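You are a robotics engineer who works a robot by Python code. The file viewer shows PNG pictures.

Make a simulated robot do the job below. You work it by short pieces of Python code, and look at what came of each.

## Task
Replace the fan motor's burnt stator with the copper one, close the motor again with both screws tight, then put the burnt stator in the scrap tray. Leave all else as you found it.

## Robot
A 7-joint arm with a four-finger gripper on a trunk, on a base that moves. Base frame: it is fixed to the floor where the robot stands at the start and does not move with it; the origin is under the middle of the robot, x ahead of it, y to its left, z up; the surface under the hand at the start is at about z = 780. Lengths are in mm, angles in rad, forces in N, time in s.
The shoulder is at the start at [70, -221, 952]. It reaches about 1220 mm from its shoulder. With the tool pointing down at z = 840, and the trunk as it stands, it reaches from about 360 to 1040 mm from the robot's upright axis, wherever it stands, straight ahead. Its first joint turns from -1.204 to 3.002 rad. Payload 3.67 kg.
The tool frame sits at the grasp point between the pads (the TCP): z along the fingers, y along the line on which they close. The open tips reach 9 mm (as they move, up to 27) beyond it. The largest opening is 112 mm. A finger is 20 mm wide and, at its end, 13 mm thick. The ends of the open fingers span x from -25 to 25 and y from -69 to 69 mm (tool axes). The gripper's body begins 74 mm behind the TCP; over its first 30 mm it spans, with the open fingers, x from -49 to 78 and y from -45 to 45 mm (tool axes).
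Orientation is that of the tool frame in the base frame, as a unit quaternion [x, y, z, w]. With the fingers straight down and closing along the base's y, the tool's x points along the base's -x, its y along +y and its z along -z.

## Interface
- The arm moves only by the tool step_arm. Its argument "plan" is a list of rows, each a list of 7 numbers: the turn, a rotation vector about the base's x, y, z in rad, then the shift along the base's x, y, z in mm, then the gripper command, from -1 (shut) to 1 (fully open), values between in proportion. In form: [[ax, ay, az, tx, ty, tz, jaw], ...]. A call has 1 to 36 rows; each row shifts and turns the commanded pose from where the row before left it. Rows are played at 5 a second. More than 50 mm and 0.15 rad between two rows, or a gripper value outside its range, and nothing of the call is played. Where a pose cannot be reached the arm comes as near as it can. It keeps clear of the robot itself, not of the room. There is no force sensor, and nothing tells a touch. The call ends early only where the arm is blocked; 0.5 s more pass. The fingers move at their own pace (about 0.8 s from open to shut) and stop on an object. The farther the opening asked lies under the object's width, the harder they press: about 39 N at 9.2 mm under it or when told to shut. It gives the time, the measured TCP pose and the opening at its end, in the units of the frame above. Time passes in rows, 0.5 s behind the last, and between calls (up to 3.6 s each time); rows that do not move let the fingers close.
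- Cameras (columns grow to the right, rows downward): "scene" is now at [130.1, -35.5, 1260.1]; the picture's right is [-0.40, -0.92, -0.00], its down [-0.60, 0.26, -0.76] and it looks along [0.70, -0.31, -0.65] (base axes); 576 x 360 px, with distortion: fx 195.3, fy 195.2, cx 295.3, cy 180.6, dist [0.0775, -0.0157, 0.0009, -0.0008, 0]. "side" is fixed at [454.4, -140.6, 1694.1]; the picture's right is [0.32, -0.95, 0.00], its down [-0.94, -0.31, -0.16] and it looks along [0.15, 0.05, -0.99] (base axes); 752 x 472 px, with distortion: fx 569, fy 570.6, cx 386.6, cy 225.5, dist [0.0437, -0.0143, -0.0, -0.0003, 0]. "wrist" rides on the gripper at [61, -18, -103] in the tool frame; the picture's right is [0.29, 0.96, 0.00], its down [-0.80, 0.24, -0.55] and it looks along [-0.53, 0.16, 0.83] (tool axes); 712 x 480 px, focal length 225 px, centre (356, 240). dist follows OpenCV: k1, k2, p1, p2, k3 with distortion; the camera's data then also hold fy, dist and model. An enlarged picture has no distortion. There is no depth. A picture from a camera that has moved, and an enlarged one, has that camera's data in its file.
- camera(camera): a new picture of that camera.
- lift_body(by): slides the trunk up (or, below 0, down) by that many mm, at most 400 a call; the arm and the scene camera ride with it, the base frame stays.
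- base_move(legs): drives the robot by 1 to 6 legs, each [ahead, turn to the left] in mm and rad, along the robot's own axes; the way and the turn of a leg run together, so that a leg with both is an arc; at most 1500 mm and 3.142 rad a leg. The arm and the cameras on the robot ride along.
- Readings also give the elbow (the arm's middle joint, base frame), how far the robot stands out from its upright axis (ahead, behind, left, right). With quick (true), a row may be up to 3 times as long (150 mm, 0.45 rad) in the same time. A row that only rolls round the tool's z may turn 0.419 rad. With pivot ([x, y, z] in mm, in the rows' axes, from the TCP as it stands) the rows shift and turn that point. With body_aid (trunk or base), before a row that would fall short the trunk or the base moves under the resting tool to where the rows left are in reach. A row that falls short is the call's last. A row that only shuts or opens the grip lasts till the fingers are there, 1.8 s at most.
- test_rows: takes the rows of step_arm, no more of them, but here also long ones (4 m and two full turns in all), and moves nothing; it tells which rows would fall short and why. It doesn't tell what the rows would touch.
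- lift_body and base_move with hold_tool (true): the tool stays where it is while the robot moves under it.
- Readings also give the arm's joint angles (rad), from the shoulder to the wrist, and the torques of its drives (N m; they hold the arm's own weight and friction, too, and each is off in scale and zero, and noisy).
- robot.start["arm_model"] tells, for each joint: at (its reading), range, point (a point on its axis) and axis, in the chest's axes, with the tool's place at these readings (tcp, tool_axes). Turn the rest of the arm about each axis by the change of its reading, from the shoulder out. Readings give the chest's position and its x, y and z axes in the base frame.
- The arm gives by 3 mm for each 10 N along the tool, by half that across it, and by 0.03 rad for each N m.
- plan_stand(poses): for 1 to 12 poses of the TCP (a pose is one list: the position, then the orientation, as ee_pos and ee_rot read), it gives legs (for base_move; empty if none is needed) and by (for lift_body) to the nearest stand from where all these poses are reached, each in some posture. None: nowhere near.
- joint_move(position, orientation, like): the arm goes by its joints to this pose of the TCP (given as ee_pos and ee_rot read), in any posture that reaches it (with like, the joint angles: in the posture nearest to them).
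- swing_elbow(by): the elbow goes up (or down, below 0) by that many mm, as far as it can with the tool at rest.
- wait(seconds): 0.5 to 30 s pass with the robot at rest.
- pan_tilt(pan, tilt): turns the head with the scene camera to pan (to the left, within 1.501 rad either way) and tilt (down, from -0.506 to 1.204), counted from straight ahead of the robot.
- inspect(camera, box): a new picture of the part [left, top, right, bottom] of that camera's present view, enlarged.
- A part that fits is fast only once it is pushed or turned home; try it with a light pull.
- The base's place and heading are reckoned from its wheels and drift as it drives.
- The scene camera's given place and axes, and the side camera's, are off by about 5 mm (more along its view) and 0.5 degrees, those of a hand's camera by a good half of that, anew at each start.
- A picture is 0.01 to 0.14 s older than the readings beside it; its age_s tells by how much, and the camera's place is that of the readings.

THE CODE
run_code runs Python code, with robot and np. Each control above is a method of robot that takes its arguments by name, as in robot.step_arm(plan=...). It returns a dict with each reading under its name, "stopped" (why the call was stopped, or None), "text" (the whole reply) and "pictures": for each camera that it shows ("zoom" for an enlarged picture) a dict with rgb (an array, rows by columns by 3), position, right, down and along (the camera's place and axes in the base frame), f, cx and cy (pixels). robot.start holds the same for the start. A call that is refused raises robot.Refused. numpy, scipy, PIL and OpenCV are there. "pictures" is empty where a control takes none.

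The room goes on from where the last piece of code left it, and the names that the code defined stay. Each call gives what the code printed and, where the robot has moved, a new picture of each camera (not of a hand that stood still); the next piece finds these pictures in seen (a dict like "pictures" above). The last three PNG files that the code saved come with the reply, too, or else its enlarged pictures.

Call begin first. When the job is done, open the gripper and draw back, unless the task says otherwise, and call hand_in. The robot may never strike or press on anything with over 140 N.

Request:
begin()

```text
The code runs in /workdir/runs/start0.
t: 0.0
ee_pos: [636.1, -364.6, 988.0]
ee_rot: [0.001, 1.0, -0.001, 0.0]
gripper_width: 111.7
joint angles: [2.927, 0.215, -0.12, 1.908, -0.216, -1.0, -0.047]
joint torques: [28.08, -13.41, 2.31, -14.88, -0.27, -0.04, -0.36]
elbow: [216.4, -336.7, 1439.6]
trunk travel left (down, up): [-400.0, 440.0]
robot x, y, heading: [4.4, 4.1, -0.002]
stands out: [691.0, 280.0, 300.0, 443.0]
chest position: [-0.1, 0.7, 952.5]
chest axes: [[1.0, 0.0, -0.0001], [0.0, 1.0, 0.0004], [0.0001, -0.0004, 1.0]]
head pan, tilt: [-0.414, 0.709]
at 0 s; pictures: scene, wrist, side
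```

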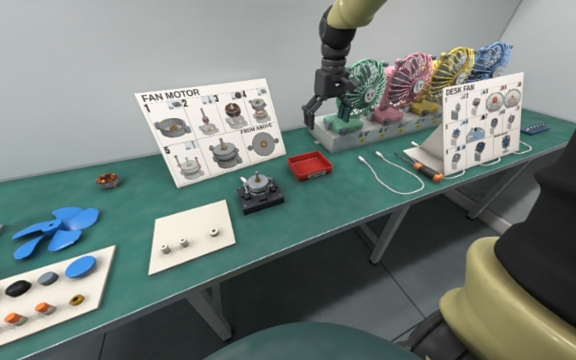

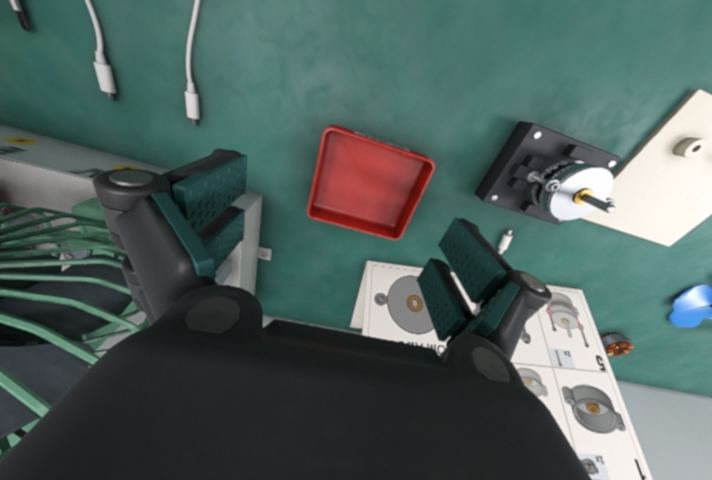

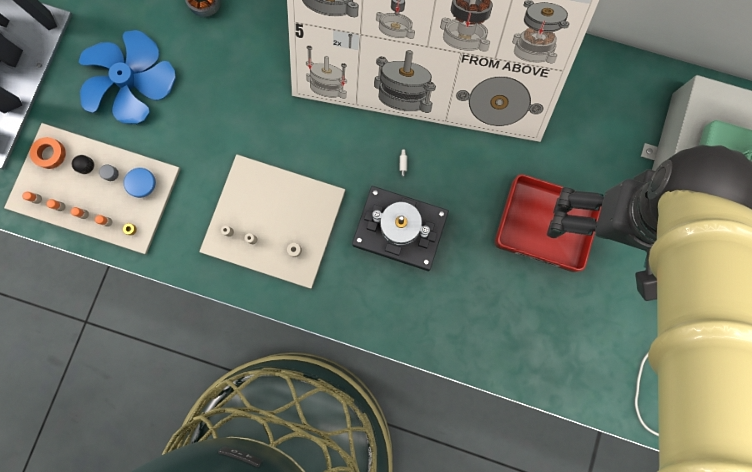

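```python
from PIL import Image
print(robot.start.keys())
print(robot.start['arm_model'])
for k,v in robot.start['pictures'].items():
    print(k,{a:b for a,b in v.items() if a!='rgb'})
r=robot.inspect(camera='scene',box=[125,70,295,195])
r=robot.inspect(camera='side',box=[340,170,470,280])
r=robot.inspect(camera='side',box=[280,0,600,150])
```

```text
dict_keys(['stopped', 'text', 't', 'ee_pos', 'ee_rot', 'gripper_width', 'joint angles', 'joint torques', 'elbow', 'trunk travel left (down, up)', 'robot x, y, heading', 'stands out', 'chest position', 'chest axes', 'head pan, tilt', 'pictures', 'arm_model'])
{'at': [2.92604, 0.21502, -0.11973, 1.90799, -0.21712, -1.00077, -0.0473], 'range': [[-1.15192, 2.96706], [-0.40143, 2.56563], [-2.56563, 2.56563], [0.03491, 2.51327], [-2.86234, 2.86234], [-2.00713, 2.00713], [-3.00197, 3.00197]], 'point': [[69.9, -135.8, 0.1], [69.9, -221.1, 0.2], [102.4, -254.3, 149.1], [213.7, -336.1, 487.9], [361.8, -351.0, 435.1], [636.3, -363.9, 259.0], [636.3, -363.9, 204.0]], 'axis': [[0.0, -1.0, 0.0004], [0.9769, -0.0001, -0.2137], [0.2088, -0.2129, 0.9545], [0.1619, 0.9701, 0.181], [0.8411, -0.0397, -0.5395], [-0.0469, -0.9989, 0.0005], [0.0002, -0.0005, -1.0]], 'slides': [False, False, False, False, False, False, False], 'tcp': [636.4, -364.0, 37.5], 'tool_axes': [[-1.0, -0.0004, -0.0002], [-0.0004, 1.0, -0.0005], [0.0002, -0.0005, -1.0]]}
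scene {'position': array([ 130.1,  -35.5, 1260.1]), 'right': array([-4.022e-01, -9.155e-01, -3.000e-04]), 'down': array([-0.5955,  0.2619, -0.7595]), 'along': array([ 0.6954, -0.3053, -0.6506]), 'f': 195.3, 'cx': 295.3, 'cy': 180.6, 'fy': 195.2, 'dist': array([ 0.0775, -0.0157,  0.0009, -0.0008,  0.    ]), 'model': 'radial', 'age_s': 0.022}
wrist {'position': array([ 576.2, -382.4, 1091.5]), 'right': array([-0.2879,  0.9577,  0.0011]), 'down': array([0.7971, 0.239 , 0.5545]), 'along': array([ 0.5307,  0.1605, -0.8322]), 'f': 224.6, 'cx': 356.0, 'cy': 240.0, 'age_s': 0.024}
side {'position': array([ 454.4, -140.6, 1694.1]), 'right': array([ 0.3165, -0.9486,  0.    ]), 'down': array([-0.9365, -0.3124, -0.1592]), 'along': array([ 0.151 ,  0.0504, -0.9873]), 'f': 569.0, 'cx': 386.6, 'cy': 225.5, 'fy': 570.6, 'dist': array([ 0.0437, -0.0143, -0.    , -0.0003,  0.    ]), 'model': 'radial', 'age_s': 0.091}
at 0 s; pictures: 002_zoom.png, 003_zoom.png, 004_zoom.png
```

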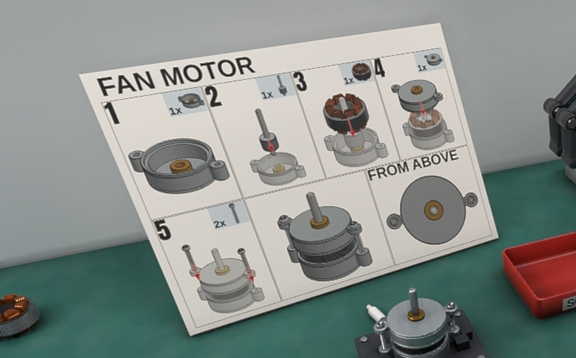

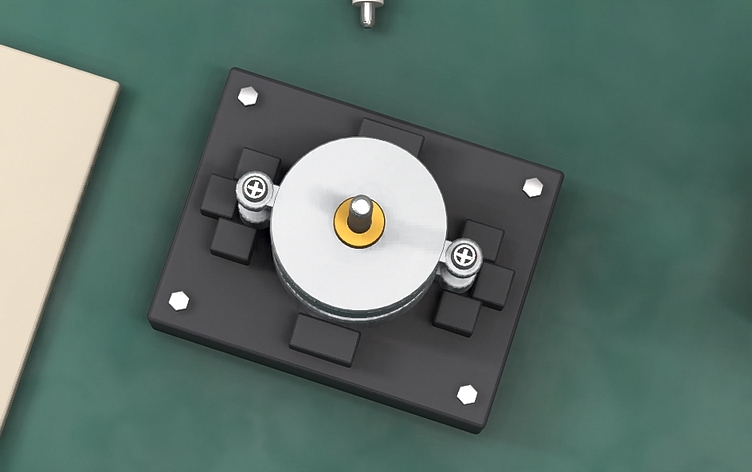

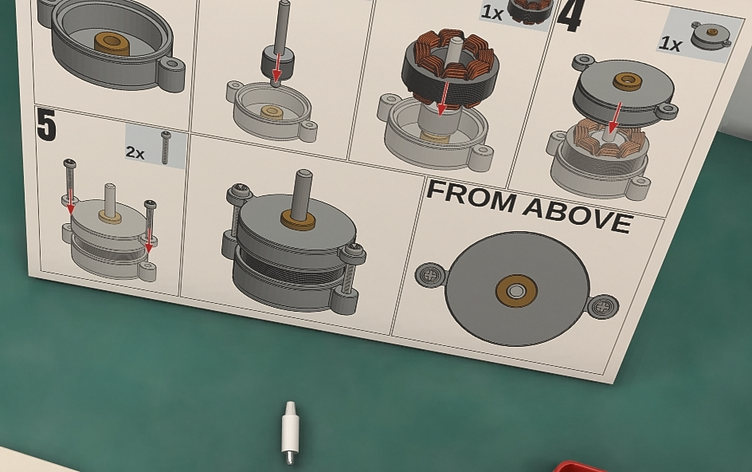

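```python
r=robot.inspect(camera='scene',box=[350,125,480,205])
r=robot.inspect(camera='side',box=[190,140,370,300])
r=robot.inspect(camera='scene',box=[215,155,305,220])
```

```text
at 0 s; pictures: 005_zoom.png, 006_zoom.png, 007_zoom.png
```

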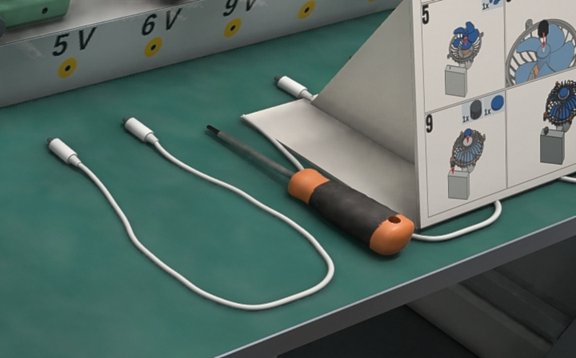

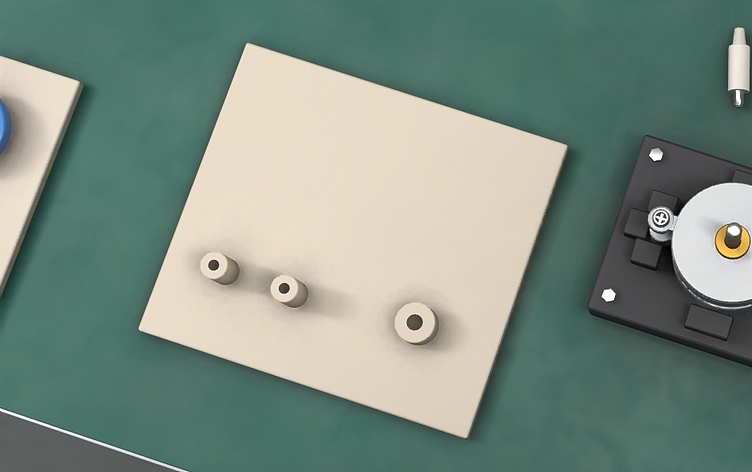

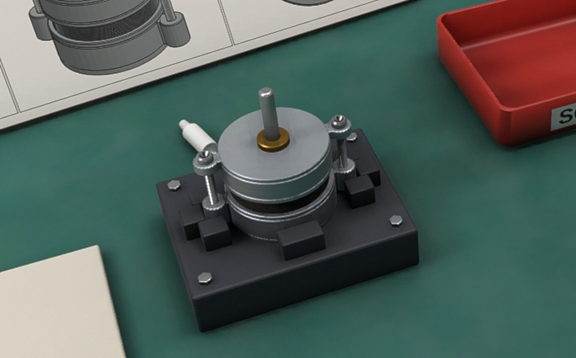

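```python
import time, cv2
from scipy.spatial.transform import Rotation as R
np.set_printoptions(precision=2,suppress=True,linewidth=160)
def ray(p,u,v):
    f=p['f'];fy=p.get('fy',f)
    if 'dist' in p and p['dist'] is not None:
        K=np.array([[f,0,p['cx']],[0,fy,p['cy']],[0,0,1.]])
        x,y=cv2.undistortPoints(np.array([[[u,v]]],float),K,np.array(p['dist'],float))[0,0]
    else:
        x,y=(u-p['cx'])/f,(v-p['cy'])/fy
    d=x*np.array(p['right'])+y*np.array(p['down'])+np.array(p['along'])
    return np.array(p['position'],float),d/np.linalg.norm(d)
def onz(p,u,v,z):
    o,d=ray(p,u,v); return o+d*(z-o[2])/d[2]
def tri(obs):
    A=np.zeros((3,3));b=np.zeros(3);rs=[ray(*o) for o in obs]
    for o,d in rs:
        M=np.eye(3)-np.outer(d,d);A+=M;b+=M@o
    x=np.linalg.solve(A,b)
    return x,[round(float(np.linalg.norm(np.cross(x-o,d))),2) for o,d in rs]
def proj(p,X):
    X=np.array(X,float)-p['position'];z=X@p['along'];x=X@p['right']/z;y=X@p['down']/z
    if 'dist' in p and p['dist'] is not None:
        k1,k2,p1,p2,k3=p['dist'];r2=x*x+y*y;s=1+k1*r2+k2*r2*r2+k3*r2**3
        x,y=x*s+2*p1*x*y+p2*(r2+2*x*x),y*s+p1*(r2+2*y*y)+2*p2*x*y
    return np.array([p['cx']+p['f']*x,p['cy']+p.get('fy',p['f'])*y])
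S=robot.start['pictures']
print('shaft top',tri([(S['scene'],256.5,172.5),(S['side'],402,215.5),(S['wrist'],611,208)]))
for n,uv in dict(stator=(109,181),hand_end=(438,178),tip=(396,154),collar=(417,167)).items():
    print(n,onz(S['scene'],*uv,790))
for n,uv in dict(stator=(202,3),h1=(226,230),h2=(250,238),h3=(293,249),tray=(548,222),white=(403,162)).items():
    print(n,onz(S['side'],*uv,790))
r=robot.inspect(camera='scene',box=[85,165,135,197])
r=robot.inspect(camera='wrist',box=[470,110,640,260])
print({a:b for a,b in r['pictures']['zoom'].items() if a!='rgb'})
```

```text
shaft top (array([ 597.49, -116.05,  894.83]), [3.05, 0.22, 2.88])
stator [894.   341.85 790.  ]
hand_end [ 437.45 -737.15  790.  ]
tip [ 619.53 -723.8   790.  ]
collar [ 515.93 -725.91  790.  ]
stator [855.59 323.75 790.  ]
h1 [504.36 147.23 790.  ]
h2 [504.37 106.41 790.  ]
h3 [509.43  35.32 790.  ]
tray [ 680.09 -338.52  790.  ]
white [700.83 -86.69 790.  ]
{'position': array([ 576.2, -382.4, 1091.5]), 'right': array([-0.29,  0.96,  0.  ]), 'down': array([0.8 , 0.24, 0.55]), 'along': array([ 0.53,  0.16, -0.83]), 'f': 718.7, 'cx': -280.8, 'cy': 416.0, 'age_s': 0.024}
at 0 s; pictures: 008_zoom.png, 009_zoom.png
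```

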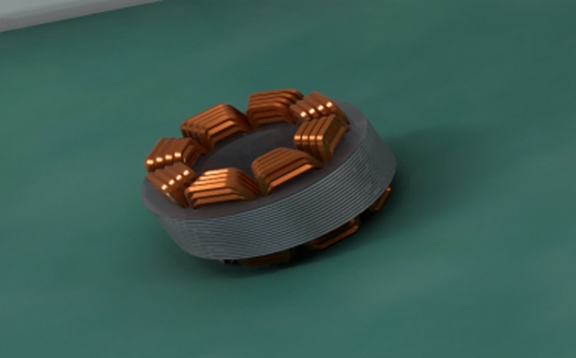

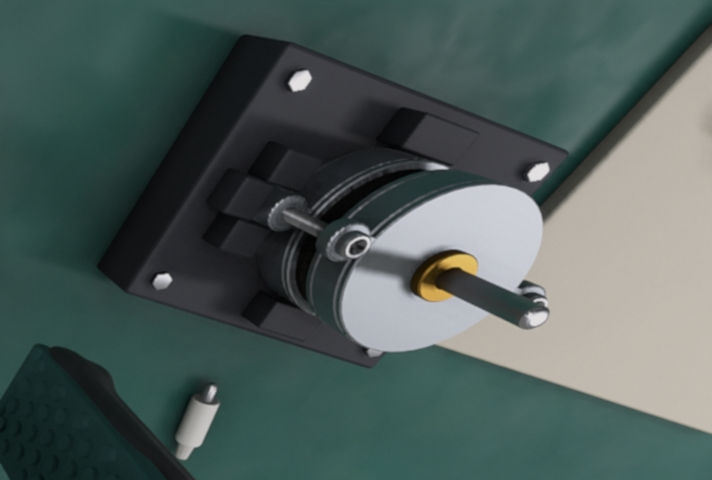

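```python
import pickle,os
class St: pass
st=St(); st.last=robot.start; st.jaw=1.0
def pose(r=None):
    r=r or st.last
    return np.array(r['ee_pos'],float),R.from_quat(r['ee_rot'])
def show(r=None):
    r=r or st.last
    p,q=pose(r)
    print('t',r['t'],'pos',p,'z-axis',np.round(q.as_matrix()[:,2],3).tolist(),'y-axis',np.round(q.as_matrix()[:,1],3).tolist(),'w',r['gripper_width'],'stopped',r['stopped'])
    print('  q',r['joint angles'],'tau',r['joint torques'],'elbow',r['elbow'])
def step(plan,**k):
    r=robot.step_arm(plan=[[float(x) for x in row] for row in plan],**k); st.last=r; st.jaw=plan[-1][6]; return r
r=step([[0,0,0,0,0,0,0.0]]); show(); 
z1=robot.inspect(camera='wrist',box=[150,120,560,400])
r=step([[0,0,0,0,0,0,-1]]); show(); print(r['text']); print(r['ee_pos'],r['ee_rot'])
z2=robot.inspect(camera='wrist',box=[250,130,490,330])
z3=robot.inspect(camera='scene',box=[280,70,370,135])
```

```text
t 1.1 pos [ 635.8 -364.8  988.1] z-axis [0.0, 0.0, -1.0] y-axis [0.002, 1.0, 0.0] w 56.4 stopped None
  q [2.927, 0.216, -0.12, 1.908, -0.216, -1.0, -0.047] tau [27.92, -14.05, 2.17, -14.73, -0.35, 0.12, -0.38] elbow [216.4, -336.7, 1439.6]
t 1.9 pos [ 636.6 -364.7  988.3] z-axis [0.0, 0.0, -1.0] y-axis [0.002, 1.0, 0.0] w 0.1 stopped None
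  q [2.925, 0.216, -0.119, 1.906, -0.216, -1.002, -0.049] tau [27.37, -13.5, 2.44, -15.07, -0.28, 0.04, -0.41] elbow [212.0, -335.6, 1438.9]
t: 1.9
ee_pos: [636.6, -364.7, 988.3]
ee_rot: [0.001, 1.0, 0.0, 0.0]
gripper_width: 0.1
joint angles: [2.925, 0.216, -0.119, 1.906, -0.216, -1.002, -0.049]
joint torques: [27.37, -13.5, 2.44, -15.07, -0.28, 0.04, -0.41]
elbow: [212.0, -335.6, 1438.9]
joints allow a turn about the tool's z of: [1.92, -3.665]
trunk travel left (down, up): [-400.0, 440.0]
robot x, y, heading: [4.4, 4.1, -0.002]
stands out: [691.0, 280.0, 300.0, 415.0]
chest position: [0.0, 0.7, 952.5]
chest axes: [[1.0, 0.0, -0.0002], [0.0, 1.0, 0.0003], [0.0002, -0.0003, 1.0]]
head pan, tilt: [-0.414, 0.709]
[636.6, -364.7, 988.3] [0.001, 1.0, 0.0, 0.0]
at 2 s; pictures: scene, wrist, side, 011_zoom.png, 013_zoom.png, 014_zoom.png
```

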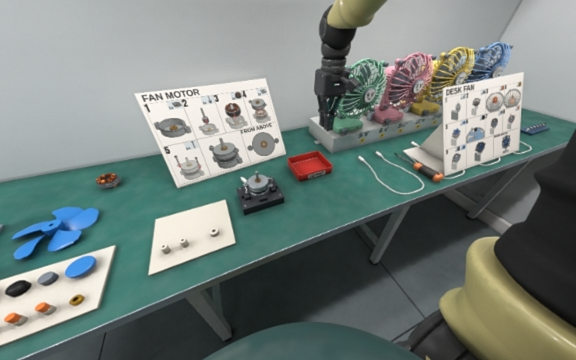

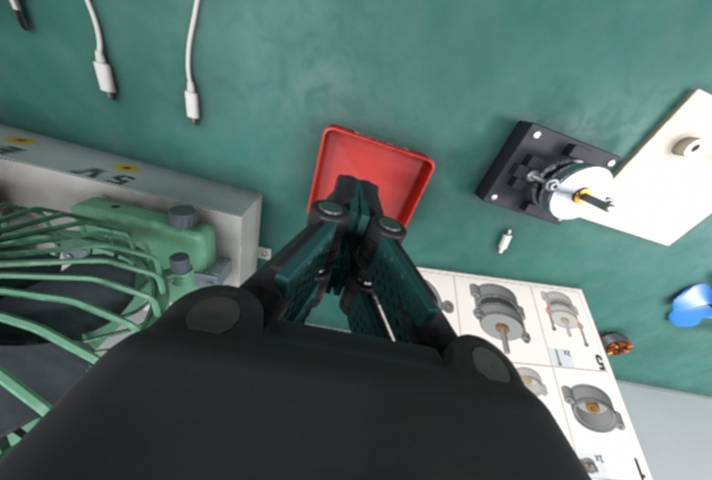

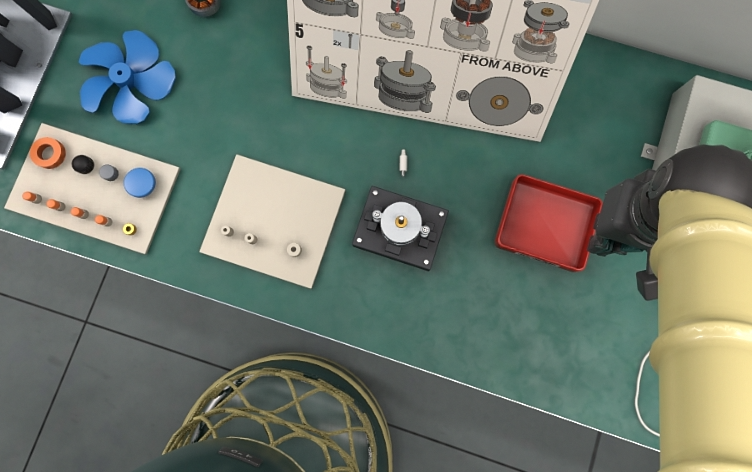

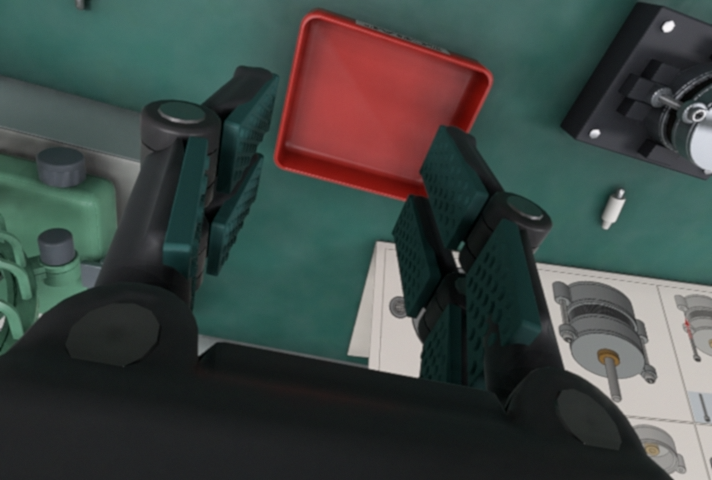

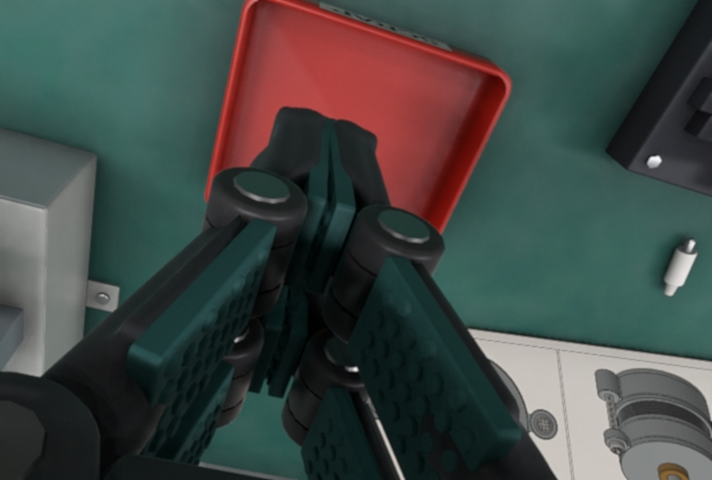

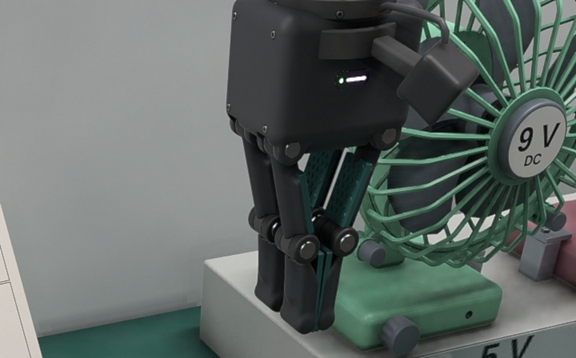

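```python
for n,uv in dict(sheetBL=(444,177),sheetBR=(519,153),flap=(404,151),edge1=(330,231),edge2=(470,178),edge3=(100,335),psu1=(333,153),psu2=(440,128),fmBL=(178,188),fmBR=(286,155)).items():
    print(n,onz(S['scene'],*uv,780))
o,d=ray(S['scene'],443,86);print(o,d)
for y in (-750,-780,-810,-840): print(o+d*(y-o[1])/d[1])
o,d=ray(S['scene'],134,93)
for x in (800,830,860,890): print('fm top left',o+d*(x-o[0])/d[0])
o,d=ray(S['scene'],266,78)
for x in (800,830,860,890): print('fm top right',o+d*(x-o[0])/d[0])
for n,uv in dict(fmBL=(292,96),fmBR=(541,141),edge=(0,230),edge2=(655,449)).items():
    print(n,onz(S['side'],*uv,780))
r=robot.inspect(camera='scene',box=[380,55,576,190])
```

```text
sheetBL [ 439.56 -776.61  780.  ]
sheetBR [  429.65 -1191.8    780.  ]
flap [ 634.24 -788.02  780.  ]
edge1 [ 398.14 -262.55  780.  ]
edge2 [ 399.45 -853.43  780.  ]
edge3 [381.76 256.31 780.  ]
psu1 [ 750.01 -493.23  780.  ]
psu2 [  726.47 -1123.7    780.  ]
fmBL [773.49 134.44 780.  ]
fmBR [ 820.52 -293.44  780.  ]
[ 130.1  -35.5 1260.1] [ 0.52 -0.83 -0.23]
[ 576.79 -750.   1064.1 ]
[ 595.55 -780.   1055.87]
[ 614.3  -810.   1047.64]
[ 633.06 -840.   1039.41]
fm top left [ 800.    123.77 1087.52]
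fm top left [ 830.    130.91 1079.79]
fm top left [ 860.    138.04 1072.06]
fm top left [ 890.    145.17 1064.33]
fm top right [ 800.   -228.56 1096.57]
fm top right [ 830.   -237.2  1089.25]
fm top right [ 860.   -245.85 1081.93]
fm top right [ 890.   -254.49 1074.6 ]
fmBL [752.65 126.73 780.  ]
fmBR [ 809.79 -292.31  780.  ]
edge [391.84 489.64 780.  ]
edge2 [ 399.03 -586.64  780.  ]
at 2 s; pictures: 016_zoom.png
```

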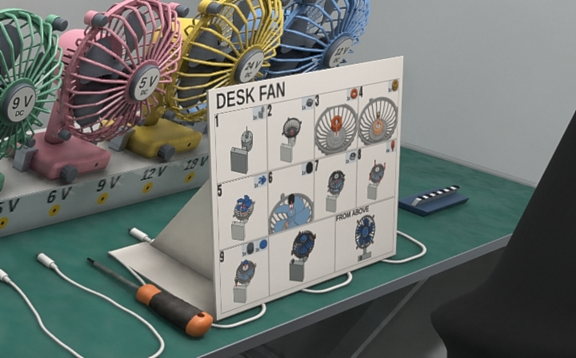

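```python
DOWN=R.from_quat([0,1,0,0])
def yaw(a): return R.from_rotvec([0,0,a])*DOWN
def jw(w): return float(np.clip(w/56.0-1,-1,1))
def rows_to(p,q=None,jaw=None,v=40,w=0.12,frm=None):
    p0,q0=frm or pose()
    q=q0 if q is None else q
    jaw=st.jaw if jaw is None else jaw
    dp=np.array(p,float)-p0; dr=(q*q0.inv()).as_rotvec()
    n=max(1,int(np.ceil(max(np.linalg.norm(dp)/v,np.linalg.norm(dr)/w))))
    return [list(dr/n)+list(dp/n)+[jaw] for _ in range(n)]
def goto(p,q=None,jaw=None,v=40,w=0.12,quiet=False,**k):
    rows=rows_to(p,q,jaw,v,w)
    for i in range(0,len(rows),36):
        r=step(rows[i:i+36],**k)
        if r['stopped']: print('STOPPED',r['text']); break
    if not quiet: show()
    return r
def shift(d,jaw=None,v=40,quiet=False):
    d=np.array(d,float);n=max(1,int(np.ceil(np.linalg.norm(d)/v)))
    rows=[[0,0,0]+list(d/n)+[st.jaw if jaw is None else jaw] for _ in range(n)]
    for i in range(0,len(rows),36):
        r=step(rows[i:i+36])
        if r['stopped']: print('STOPPED',r['text']); break
    if not quiet: show()
    return r
P={}
def snap(name,cam='wrist',box=None,save=False):
    r=robot.camera(camera=cam) if box is None else robot.inspect(camera=cam,box=[int(round(b)) for b in box])
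    p=dict(r['pictures'][cam if box is None else 'zoom'])
    p['ee']=pose(); P[name]=p
    if save: Image.fromarray(p['rgb']).save(name+'.png')
    return p
goto([520,-480,988],yaw(0),jaw=1)
goto([520,-620,960],yaw(-0.5))
p=snap('a1')
print(proj(p,[440,-735,795]),proj(p,[620,-725,785]))
```

```text
t 3.3 pos [ 519.6 -479.8  993.1] z-axis [0.006, 0.004, -1.0] y-axis [-0.002, 1.0, 0.004] w 111.5 stopped None
  q [2.957, -0.044, -0.609, 2.056, 0.178, -0.965, -0.7] tau [23.36, -11.01, -2.11, -15.09, -0.28, -0.01, -0.34] elbow [194.5, -221.9, 1454.3]
t 4.8 pos [ 517.9 -619.7  954.6] z-axis [-0.01, 0.001, -1.0] y-axis [0.48, 0.877, -0.004] w 111.5 stopped None
  q [2.71, 0.017, -0.892, 1.901, 0.379, -0.988, -0.564] tau [28.27, -17.86, -4.06, -14.25, -0.18, 0.12, -0.44] elbow [307.8, -257.5, 1416.4]
[229.36 106.75] [301.11 243.92]
at 5 s; pictures: scene, wrist, side
```

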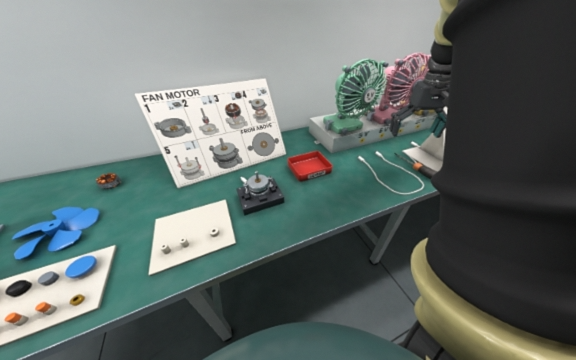

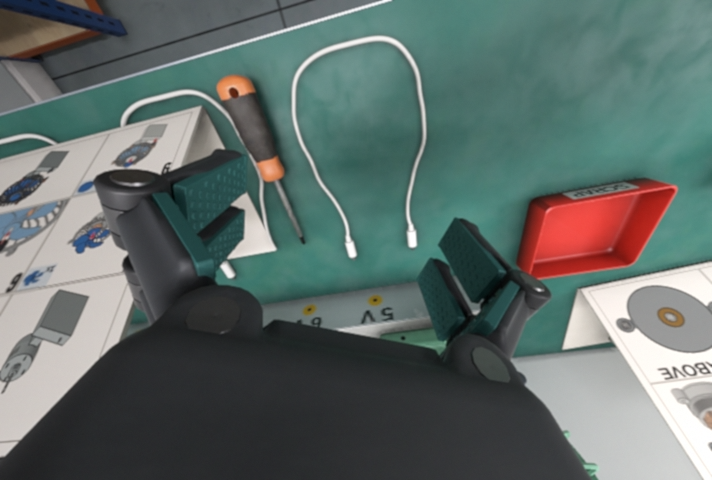

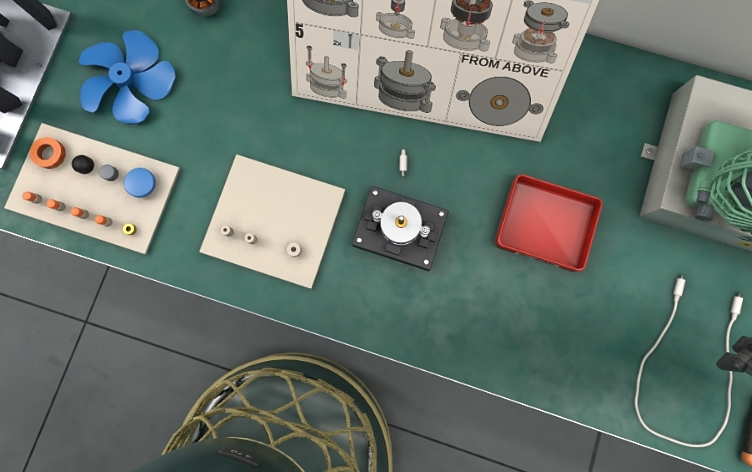

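```python
def wait(s=0.5,quiet=False):
    r=robot.wait(seconds=s); st.last=r
    if not quiet: show()
    return r
r=wait(1); print(r['text'])
p=snap('a1')
z=snap('a1z',box=[170,60,380,270])
z=snap('a1t',box=[270,200,340,260])
```

```text
t 5.8 pos [ 518.3 -620.   954.3] z-axis [-0.011, -0.001, -1.0] y-axis [0.48, 0.877, -0.006] w 111.5 stopped None
  q [2.71, 0.017, -0.892, 1.901, 0.379, -0.986, -0.564] tau [28.46, -18.59, -4.49, -14.25, -0.34, 0.02, -0.28] elbow [307.8, -257.5, 1416.4]
t: 5.8
ee_pos: [518.3, -620.0, 954.3]
ee_rot: [0.248, 0.969, -0.002, -0.005]
gripper_width: 111.5
joint angles: [2.71, 0.017, -0.892, 1.901, 0.379, -0.986, -0.564]
joint torques: [28.46, -18.59, -4.49, -14.25, -0.34, 0.02, -0.28]
elbow: [307.8, -257.5, 1416.4]
trunk travel left (down, up): [-400.0, 440.0]
robot x, y, heading: [4.4, 4.1, -0.002]
stands out: [585.0, 280.0, 300.0, 699.0]
chest position: [-0.1, 0.6, 952.6]
chest axes: [[1.0, 0.0, -0.0001], [0.0, 1.0, 0.0004], [0.0001, -0.0004, 1.0]]
head pan, tilt: [-0.414, 0.709]
at 6 s; pictures: scene, wrist, side, 023_zoom.png, 024_zoom.png
```

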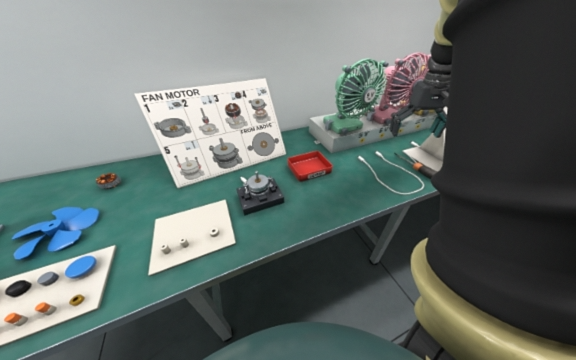

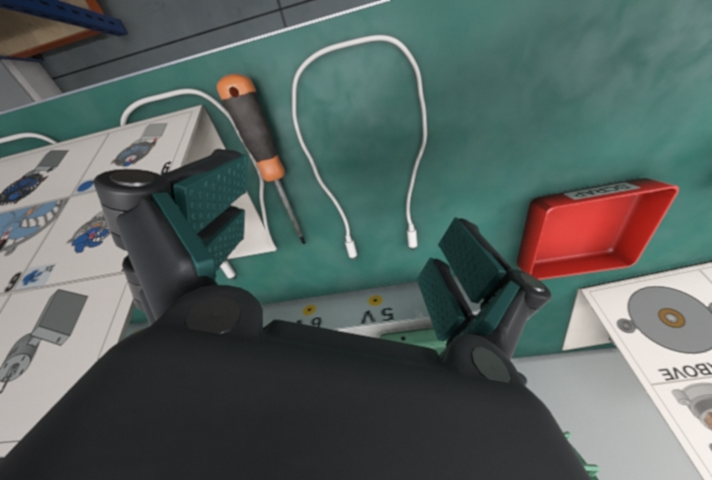

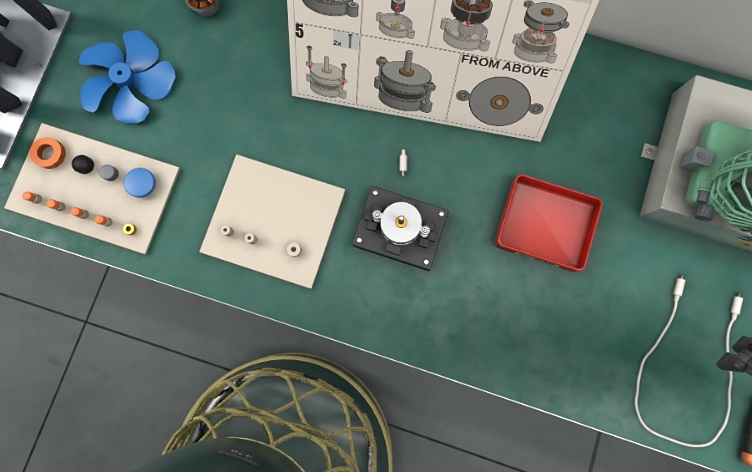

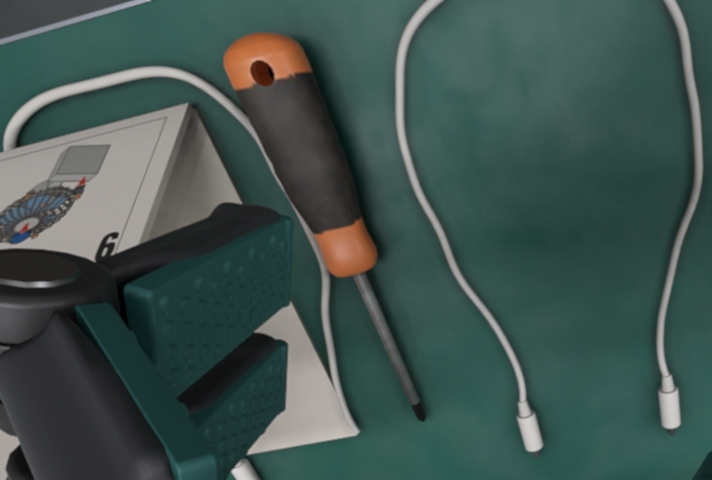

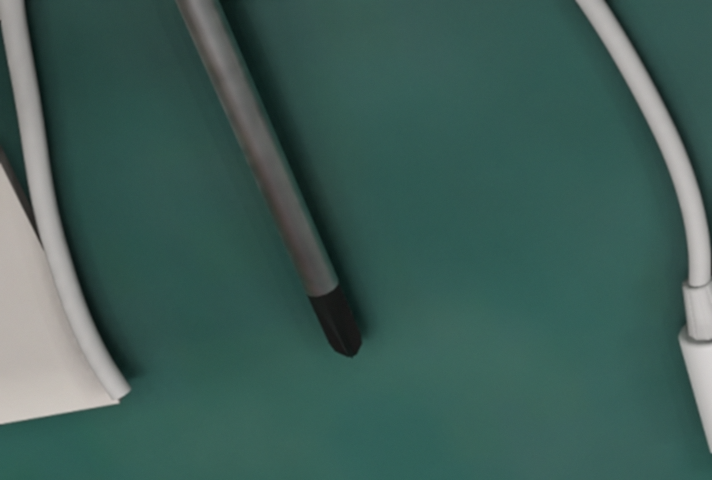

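```python
st.cmd=(np.array([520.1,-620.1,954.7]),yaw(-0.5))
def step(plan,**k):
    plan=[[float(x) for x in row] for row in plan]
    r=robot.step_arm(plan=plan,**k); st.last=r; st.jaw=plan[-1][6]
    p,q=st.cmd
    piv=k.get('pivot')
    if piv is not None: loc=q.inv().apply(piv); p=p+np.array(piv)
    for row in plan:
        q=R.from_rotvec(row[:3])*q; p=p+np.array(row[3:6])
    if piv is not None: p=p-q.apply(loc)
    st.cmd=(p,q)
    if r['stopped']:
        print('!! stopped:',r['stopped']); st.cmd=pose(r)
    return r
def rows_to(p,q=None,jaw=None,v=40,w=0.12,frm=None):
    p0,q0=frm or st.cmd
    q=q0 if q is None else q
    jaw=st.jaw if jaw is None else jaw
    dp=np.array(p,float)-p0; dr=(q*q0.inv()).as_rotvec()
    n=max(1,int(np.ceil(max(np.linalg.norm(dp)/v,np.linalg.norm(dr)/w))))
    return [list(dr/n)+list(dp/n)+[jaw] for _ in range(n)]
def err():
    p,q=pose(); print('  err pos',p-st.cmd[0],'rot(mrad)',1000*(q*st.cmd[1].inv()).as_rotvec())
goto([520,-450,980],yaw(-0.2))
goto([560,-116,940],yaw(0)); err()
wait(1); err()
def zoomat(name,X,half=40,cam='wrist',save=False):
    p=snap('_tmp',cam)
    u,v=proj(p,X); H,W=p['rgb'].shape[:2]
    hw=half*W/H
    u=np.clip(u,hw,W-hw);v=np.clip(v,half,H-half)
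    return snap(name,cam,[u-hw,v-half,u+hw,v+half],save)
z=zoomat('m0',[597,-116,850],70)
```

```text
t 7.5 pos [ 520.7 -451.8  980. ] z-axis [-0.008, -0.003, -1.0] y-axis [0.201, 0.98, -0.005] w 111.5 stopped None
  q [2.866, -0.194, -0.679, 2.093, 0.377, -0.986, -0.651] tau [25.0, -4.76, -4.08, -14.43, -0.31, 0.1, -0.46] elbow [238.3, -144.9, 1442.1]
t 9.1 pos [ 535.1 -338.6  966.1] z-axis [-0.004, -0.002, -1.0] y-axis [0.132, 0.991, -0.002] w 111.5 stopped None
  q [2.958, -0.234, -0.422, 2.166, 0.354, -0.935, -0.478] tau [24.8, 1.71, -3.7, -14.19, -0.16, -0.12, -0.44] elbow [193.8, -115.9, 1446.9]
  err pos [ -24.9 -222.6   26.1] rot(mrad) [  -2.      4.   -132.07]
t 10.1 pos [ 535.  -338.9  966.1] z-axis [-0.004, 0.0, -1.0] y-axis [0.132, 0.991, -0.0] w 111.5 stopped None
  q [2.958, -0.234, -0.424, 2.166, 0.354, -0.935, -0.478] tau [23.69, 0.5, -4.02, -13.68, -0.24, -0.01, -0.38] elbow [194.3, -114.5, 1446.7]
  err pos [ -25.  -222.9   26.1] rot(mrad) [  -0.      4.   -132.07]
at 10 s; pictures: scene, wrist, side, 030_zoom.png
```

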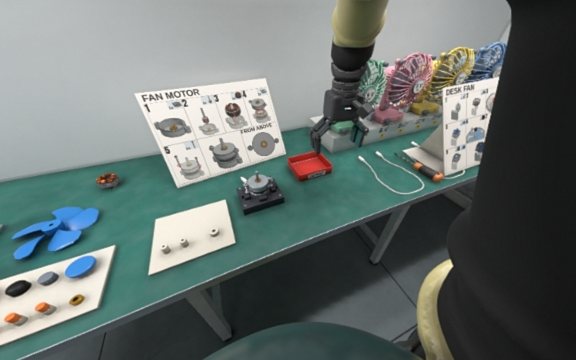

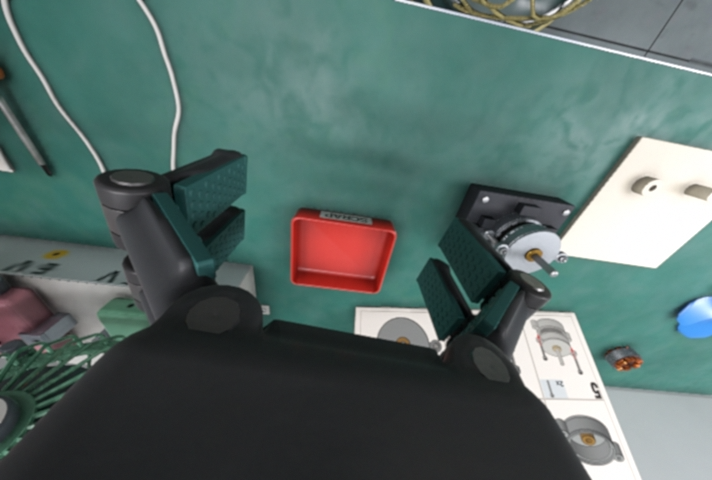

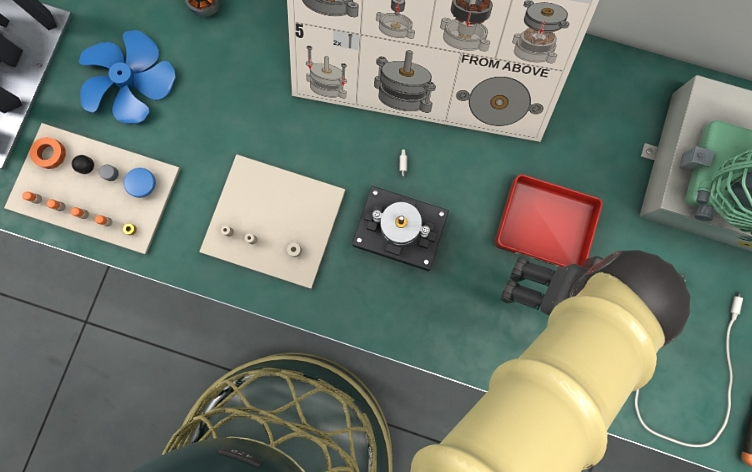

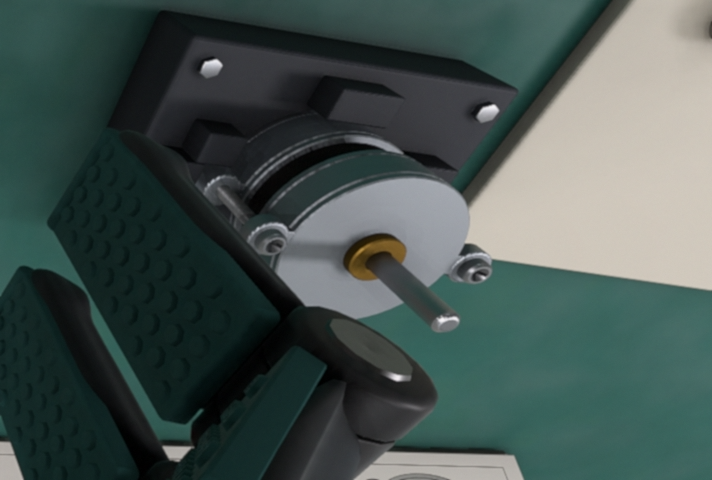

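```python
st.cmd=(np.array([520,-450,980.])+np.array([40,334,-40])/9*3,yaw(-0.2*6/9)); err()
t=robot.test_rows(plan=[[0,0,0.13,25,222,-26,1]]); print(t['text'])
AM=robot.start['arm_model']
def fk(q,chest=(0,0.7,952.5)):
    T=np.eye(4);pts=[]
    for i in range(7):
        a=np.array(AM['axis'][i]);a/=np.linalg.norm(a);c=np.array(AM['point'][i])
        pts.append(T[:3,:3]@c+T[:3,3]+chest)
        Rm=R.from_rotvec(a*(q[i]-AM['at'][i])).as_matrix();M=np.eye(4);M[:3,:3]=Rm;M[:3,3]=c-Rm@c
        T=T@M
    return T[:3,:3]@np.array(AM['tcp'])+T[:3,3]+chest,R.from_matrix(T[:3,:3]@np.array(AM['tool_axes']).T),np.array(pts)
p,q,pts=fk(st.last['joint angles']);print(p,q.as_quat(),pts)
from scipy.optimize import least_squares
lo,hi=np.array(AM['range']).T
def ik(p,q,q0,lift=0,wreg=0.5):
    def f(x):
        a,b,_=fk(x,np.array([0,.7,952.5+lift]))
        return np.r_[a-p,300*(b*q.inv()).as_rotvec(),wreg*(x-q0)]
    s=least_squares(f,np.clip(q0,lo+.02,hi-.02),bounds=(lo+.01,hi-.01));return s.x,np.linalg.norm(s.fun[:6])
for lift in (0,150,300,400):
    for p in ([597,-116,860],[505,147,810],[860,325,800],[680,-340,820]):
        x,e=ik(np.array(p),yaw(0),np.array([2.0,0.8,0,1.8,0,-1,0]),lift)
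        print(lift,p,x,round(e,1),fk(x,np.array([0,0,952.5+lift]))[2][3])
print(robot.plan_stand(poses=[[597,-116,860,0,1,0,0],[505,147,810,0,1,0,0],[860,325,800,0,1,0,0],[680,-340,820,0,1,0,0]]))
```

```text
err pos [ 1.67 -0.23 -0.57] rot(mrad) [0.27 3.99 1.26]
would fall short: row 1 (row 1: the arm would meet the robot's body; short by 225.0 mm and 0.122 rad; another posture of the arm reaches the last pose; with body_aid the robot looks for a place from which the rows are in reach)
[ 533.9  -337.57  967.24] [ 0.07  1.   -0.   -0.  ] [[  69.9  -135.1   952.6 ]
 [  69.9  -220.4   952.7 ]
 [  97.5  -184.15 1101.88]
 [ 195.51 -114.24 1447.38]
 [ 320.56 -186.36 1383.3 ]
 [ 535.01 -336.96 1188.74]
 [ 534.72 -337.09 1133.74]]
0 [597, -116, 860] [ 2.79  0.02  0.24  2.12 -0.15 -0.69  0.34] 0.0 [ 281.16 -221.97 1429.28]
0 [505, 147, 810] [ 2.8  -0.31  0.63  2.07  0.06 -0.62  0.64] 0.0 [ 260.97  -39.65 1402.51]
0 [860, 325, 800] [ 1.97 -0.39  0.73  0.72 -0.55 -1.32  0.8 ] 0.0 [ 515.28   -0.07 1109.48]
0 [680, -340, 820] [ 2.65  0.25 -0.05  1.94 -0.3  -0.72  0.06] 0.0 [ 338.16 -351.11 1380.37]
150 [597, -116, 860] [ 2.55 -0.09  0.17  2.16 -0.06 -0.39  0.25] 0.0 [ 388.13 -168.16 1512.2 ]
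150 [505, 147, 810] [ 2.52 -0.39  0.59  2.07 -0.19 -0.36  0.88] 0.0 [ 370.69   -3.69 1468.8 ]
150 [860, 325, 800] [ 1.77 -0.39  0.73  0.71 -0.7  -1.2   0.84] 0.0 [ 537.08    0.01 1170.97]
150 [680, -340, 820] [ 2.41  0.22 -0.08  1.94 -0.25 -0.46  0.02] 0.0 [ 435.21 -337.14 1456.05]
300 [597, -116, 860] [ 2.26 -0.16  0.12  2.1   0.04 -0.15  0.16] 0.0 [ 489.3  -135.67 1550.34]
300 [505, 147, 810] [ 2.16 -0.39  0.53  1.98 -1.04 -0.28  1.63] 0.0 [ 482.28   -5.53 1487.77]
300 [860, 325, 800] [ 1.44 -0.39  0.98  0.5  -1.14 -1.22  0.85] 0.0 [ 532.7     5.45 1173.22]
300 [680, -340, 820] [ 2.14  0.21 -0.07  1.86 -0.19 -0.27 -0.02] 0.0 [ 518.55 -329.86 1494.92]
400 [597, -116, 860] [ 2.06 -0.18  0.09  2.    0.08 -0.05  0.12] 0.0 [ 539.11 -126.53 1559.33]
400 [505, 147, 810] [ 1.93 -0.39  0.46  1.87 -1.43 -0.31  1.94] 0.0 [ 526.05   -7.46 1487.2 ]
400 [860, 325, 800] [ 1.17 -0.39  1.57  0.36 -1.85 -1.25  0.79] 15.3 [ 500.09   11.09 1171.4 ]
400 [680, -340, 820] [ 1.95  0.21 -0.05  1.76 -0.16 -0.19 -0.05] 0.0 [ 556.22 -328.87 1506.59]
{'stopped': None, 'text': 'legs: [[0.0, 0.464], [167.7, 0.0], [0.0, -0.464]]\nby: 0.0', 'legs': [[0.0, 0.464], [167.7, 0.0], [0.0, -0.464]], 'by': 0.0, 'pictures': {}}
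at 10 s; pictures: scene, wrist, side
```

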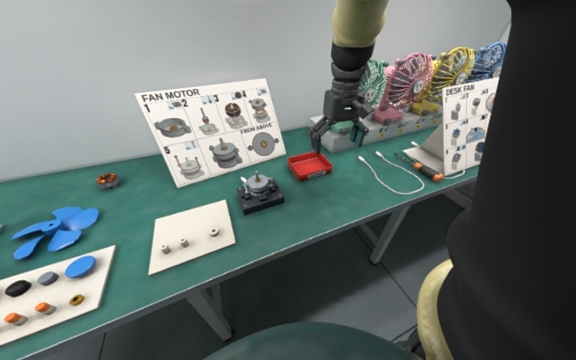

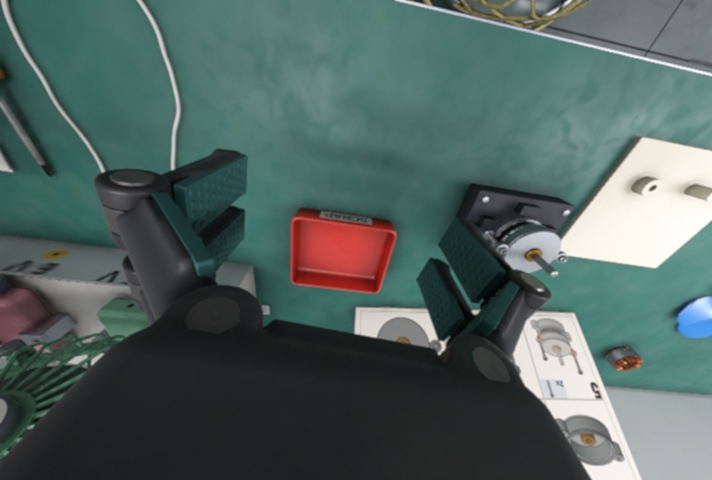

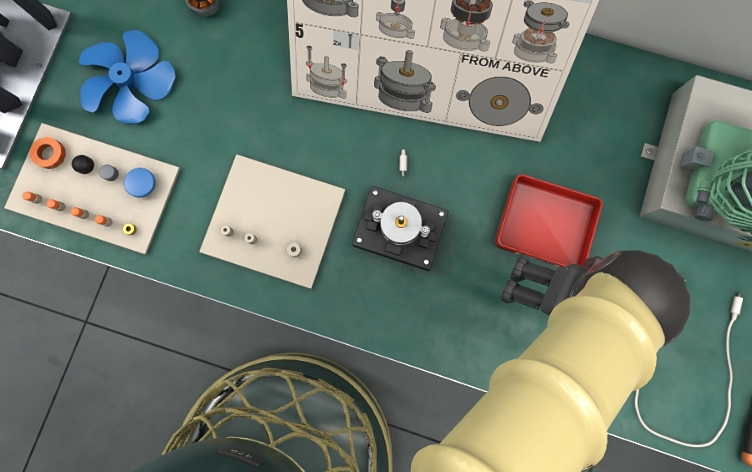

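```python
r=robot.lift_body(by=100); st.last=r; show()
r=robot.pan_tilt(pan=1.0,tilt=0.8); st.last=r
p=snap('left','scene',save=True)
r=robot.pan_tilt(pan=-0.414,tilt=0.75); st.last=r
```

```text
t 11.9 pos [ 534.  -339.2 1065.2] z-axis [-0.004, 0.0, -1.0] y-axis [0.132, 0.991, -0.0] w 111.5 stopped None
  q [2.958, -0.232, -0.422, 2.164, 0.354, -0.935, -0.476] tau [24.54, 0.32, -3.41, -14.04, -0.26, -0.07, -0.41] elbow [196.3, -117.6, 1545.7]
at 16 s; pictures: scene, wrist, side, left.png
```

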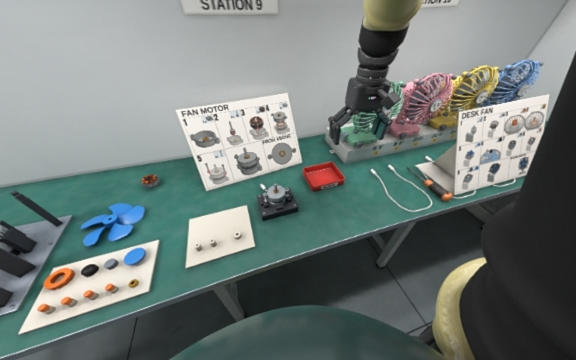

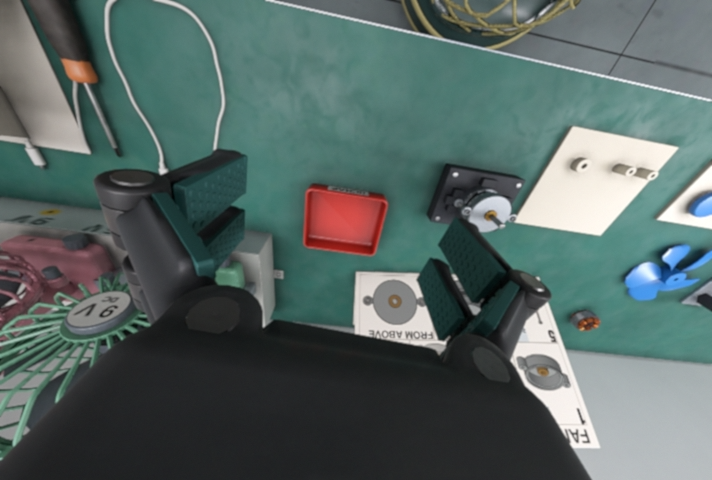

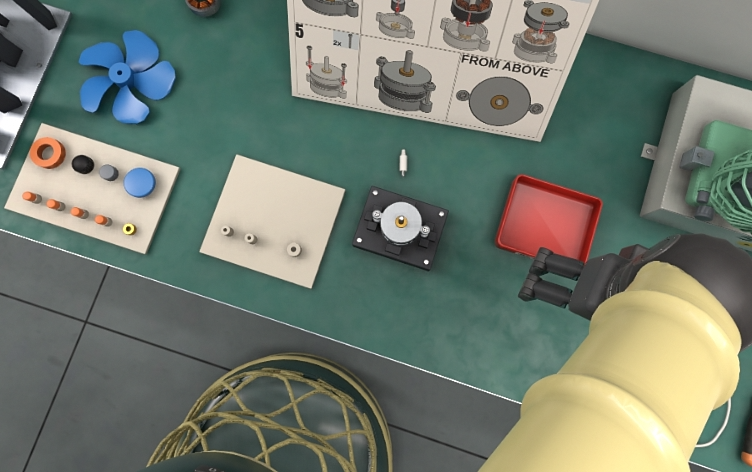

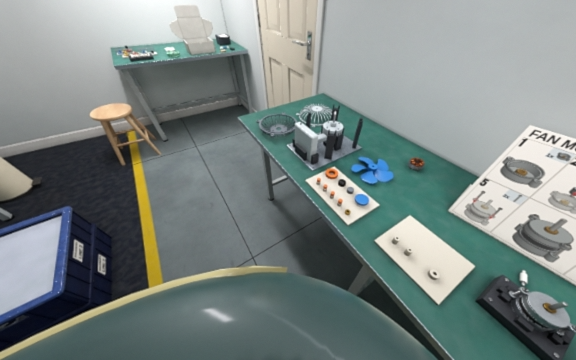

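```python
print(onz(P['left'],111,292,0),onz(P['left'],70,320,0),onz(P['left'],72,208,450))
print(tri([(P['left'],337,104),(seen['scene'],14,192)]))
```

```text
[-615.7   992.83    0.  ] [-791.15  951.54    0.  ] [-541.98 1283.59  450.  ]
(array([-1093.13, -1157.69,  2138.6 ]), [33.75, 33.75])
at 16 s; pictures: none, as the robot has not moved
```

```python
r=robot.base_move(legs=[[0,1.571],[230,0],[0,-1.571]]); st.last=r; print(r['text'])
r=robot.pan_tilt(pan=-0.58,tilt=0.72); st.last=r
st.cmd=pose()
```

```text
t: 25.1
ee_pos: [531.8, -104.0, 1066.4]
ee_rot: [0.058, 0.998, 0.0, -0.002]
gripper_width: 111.5
joint angles: [2.96, -0.232, -0.421, 2.166, 0.353, -0.935, -0.475]
joint torques: [22.56, 1.34, -3.89, -14.76, -0.33, -0.01, -0.38]
elbow: [191.3, 113.2, 1545.4]
trunk travel left (down, up): [-500.0, 340.0]
robot x, y, heading: [-7.4, 227.0, 0.014]
stands out: [604.0, 280.0, 300.0, 418.0]
chest position: [-9.1, 225.6, 1052.1]
chest axes: [[0.9999, 0.0139, -0.0002], [-0.0139, 0.9999, 0.0], [0.0002, 0.0, 1.0]]
head pan, tilt: [-0.325, 0.752]
at 26 s; pictures: scene, wrist, side
```

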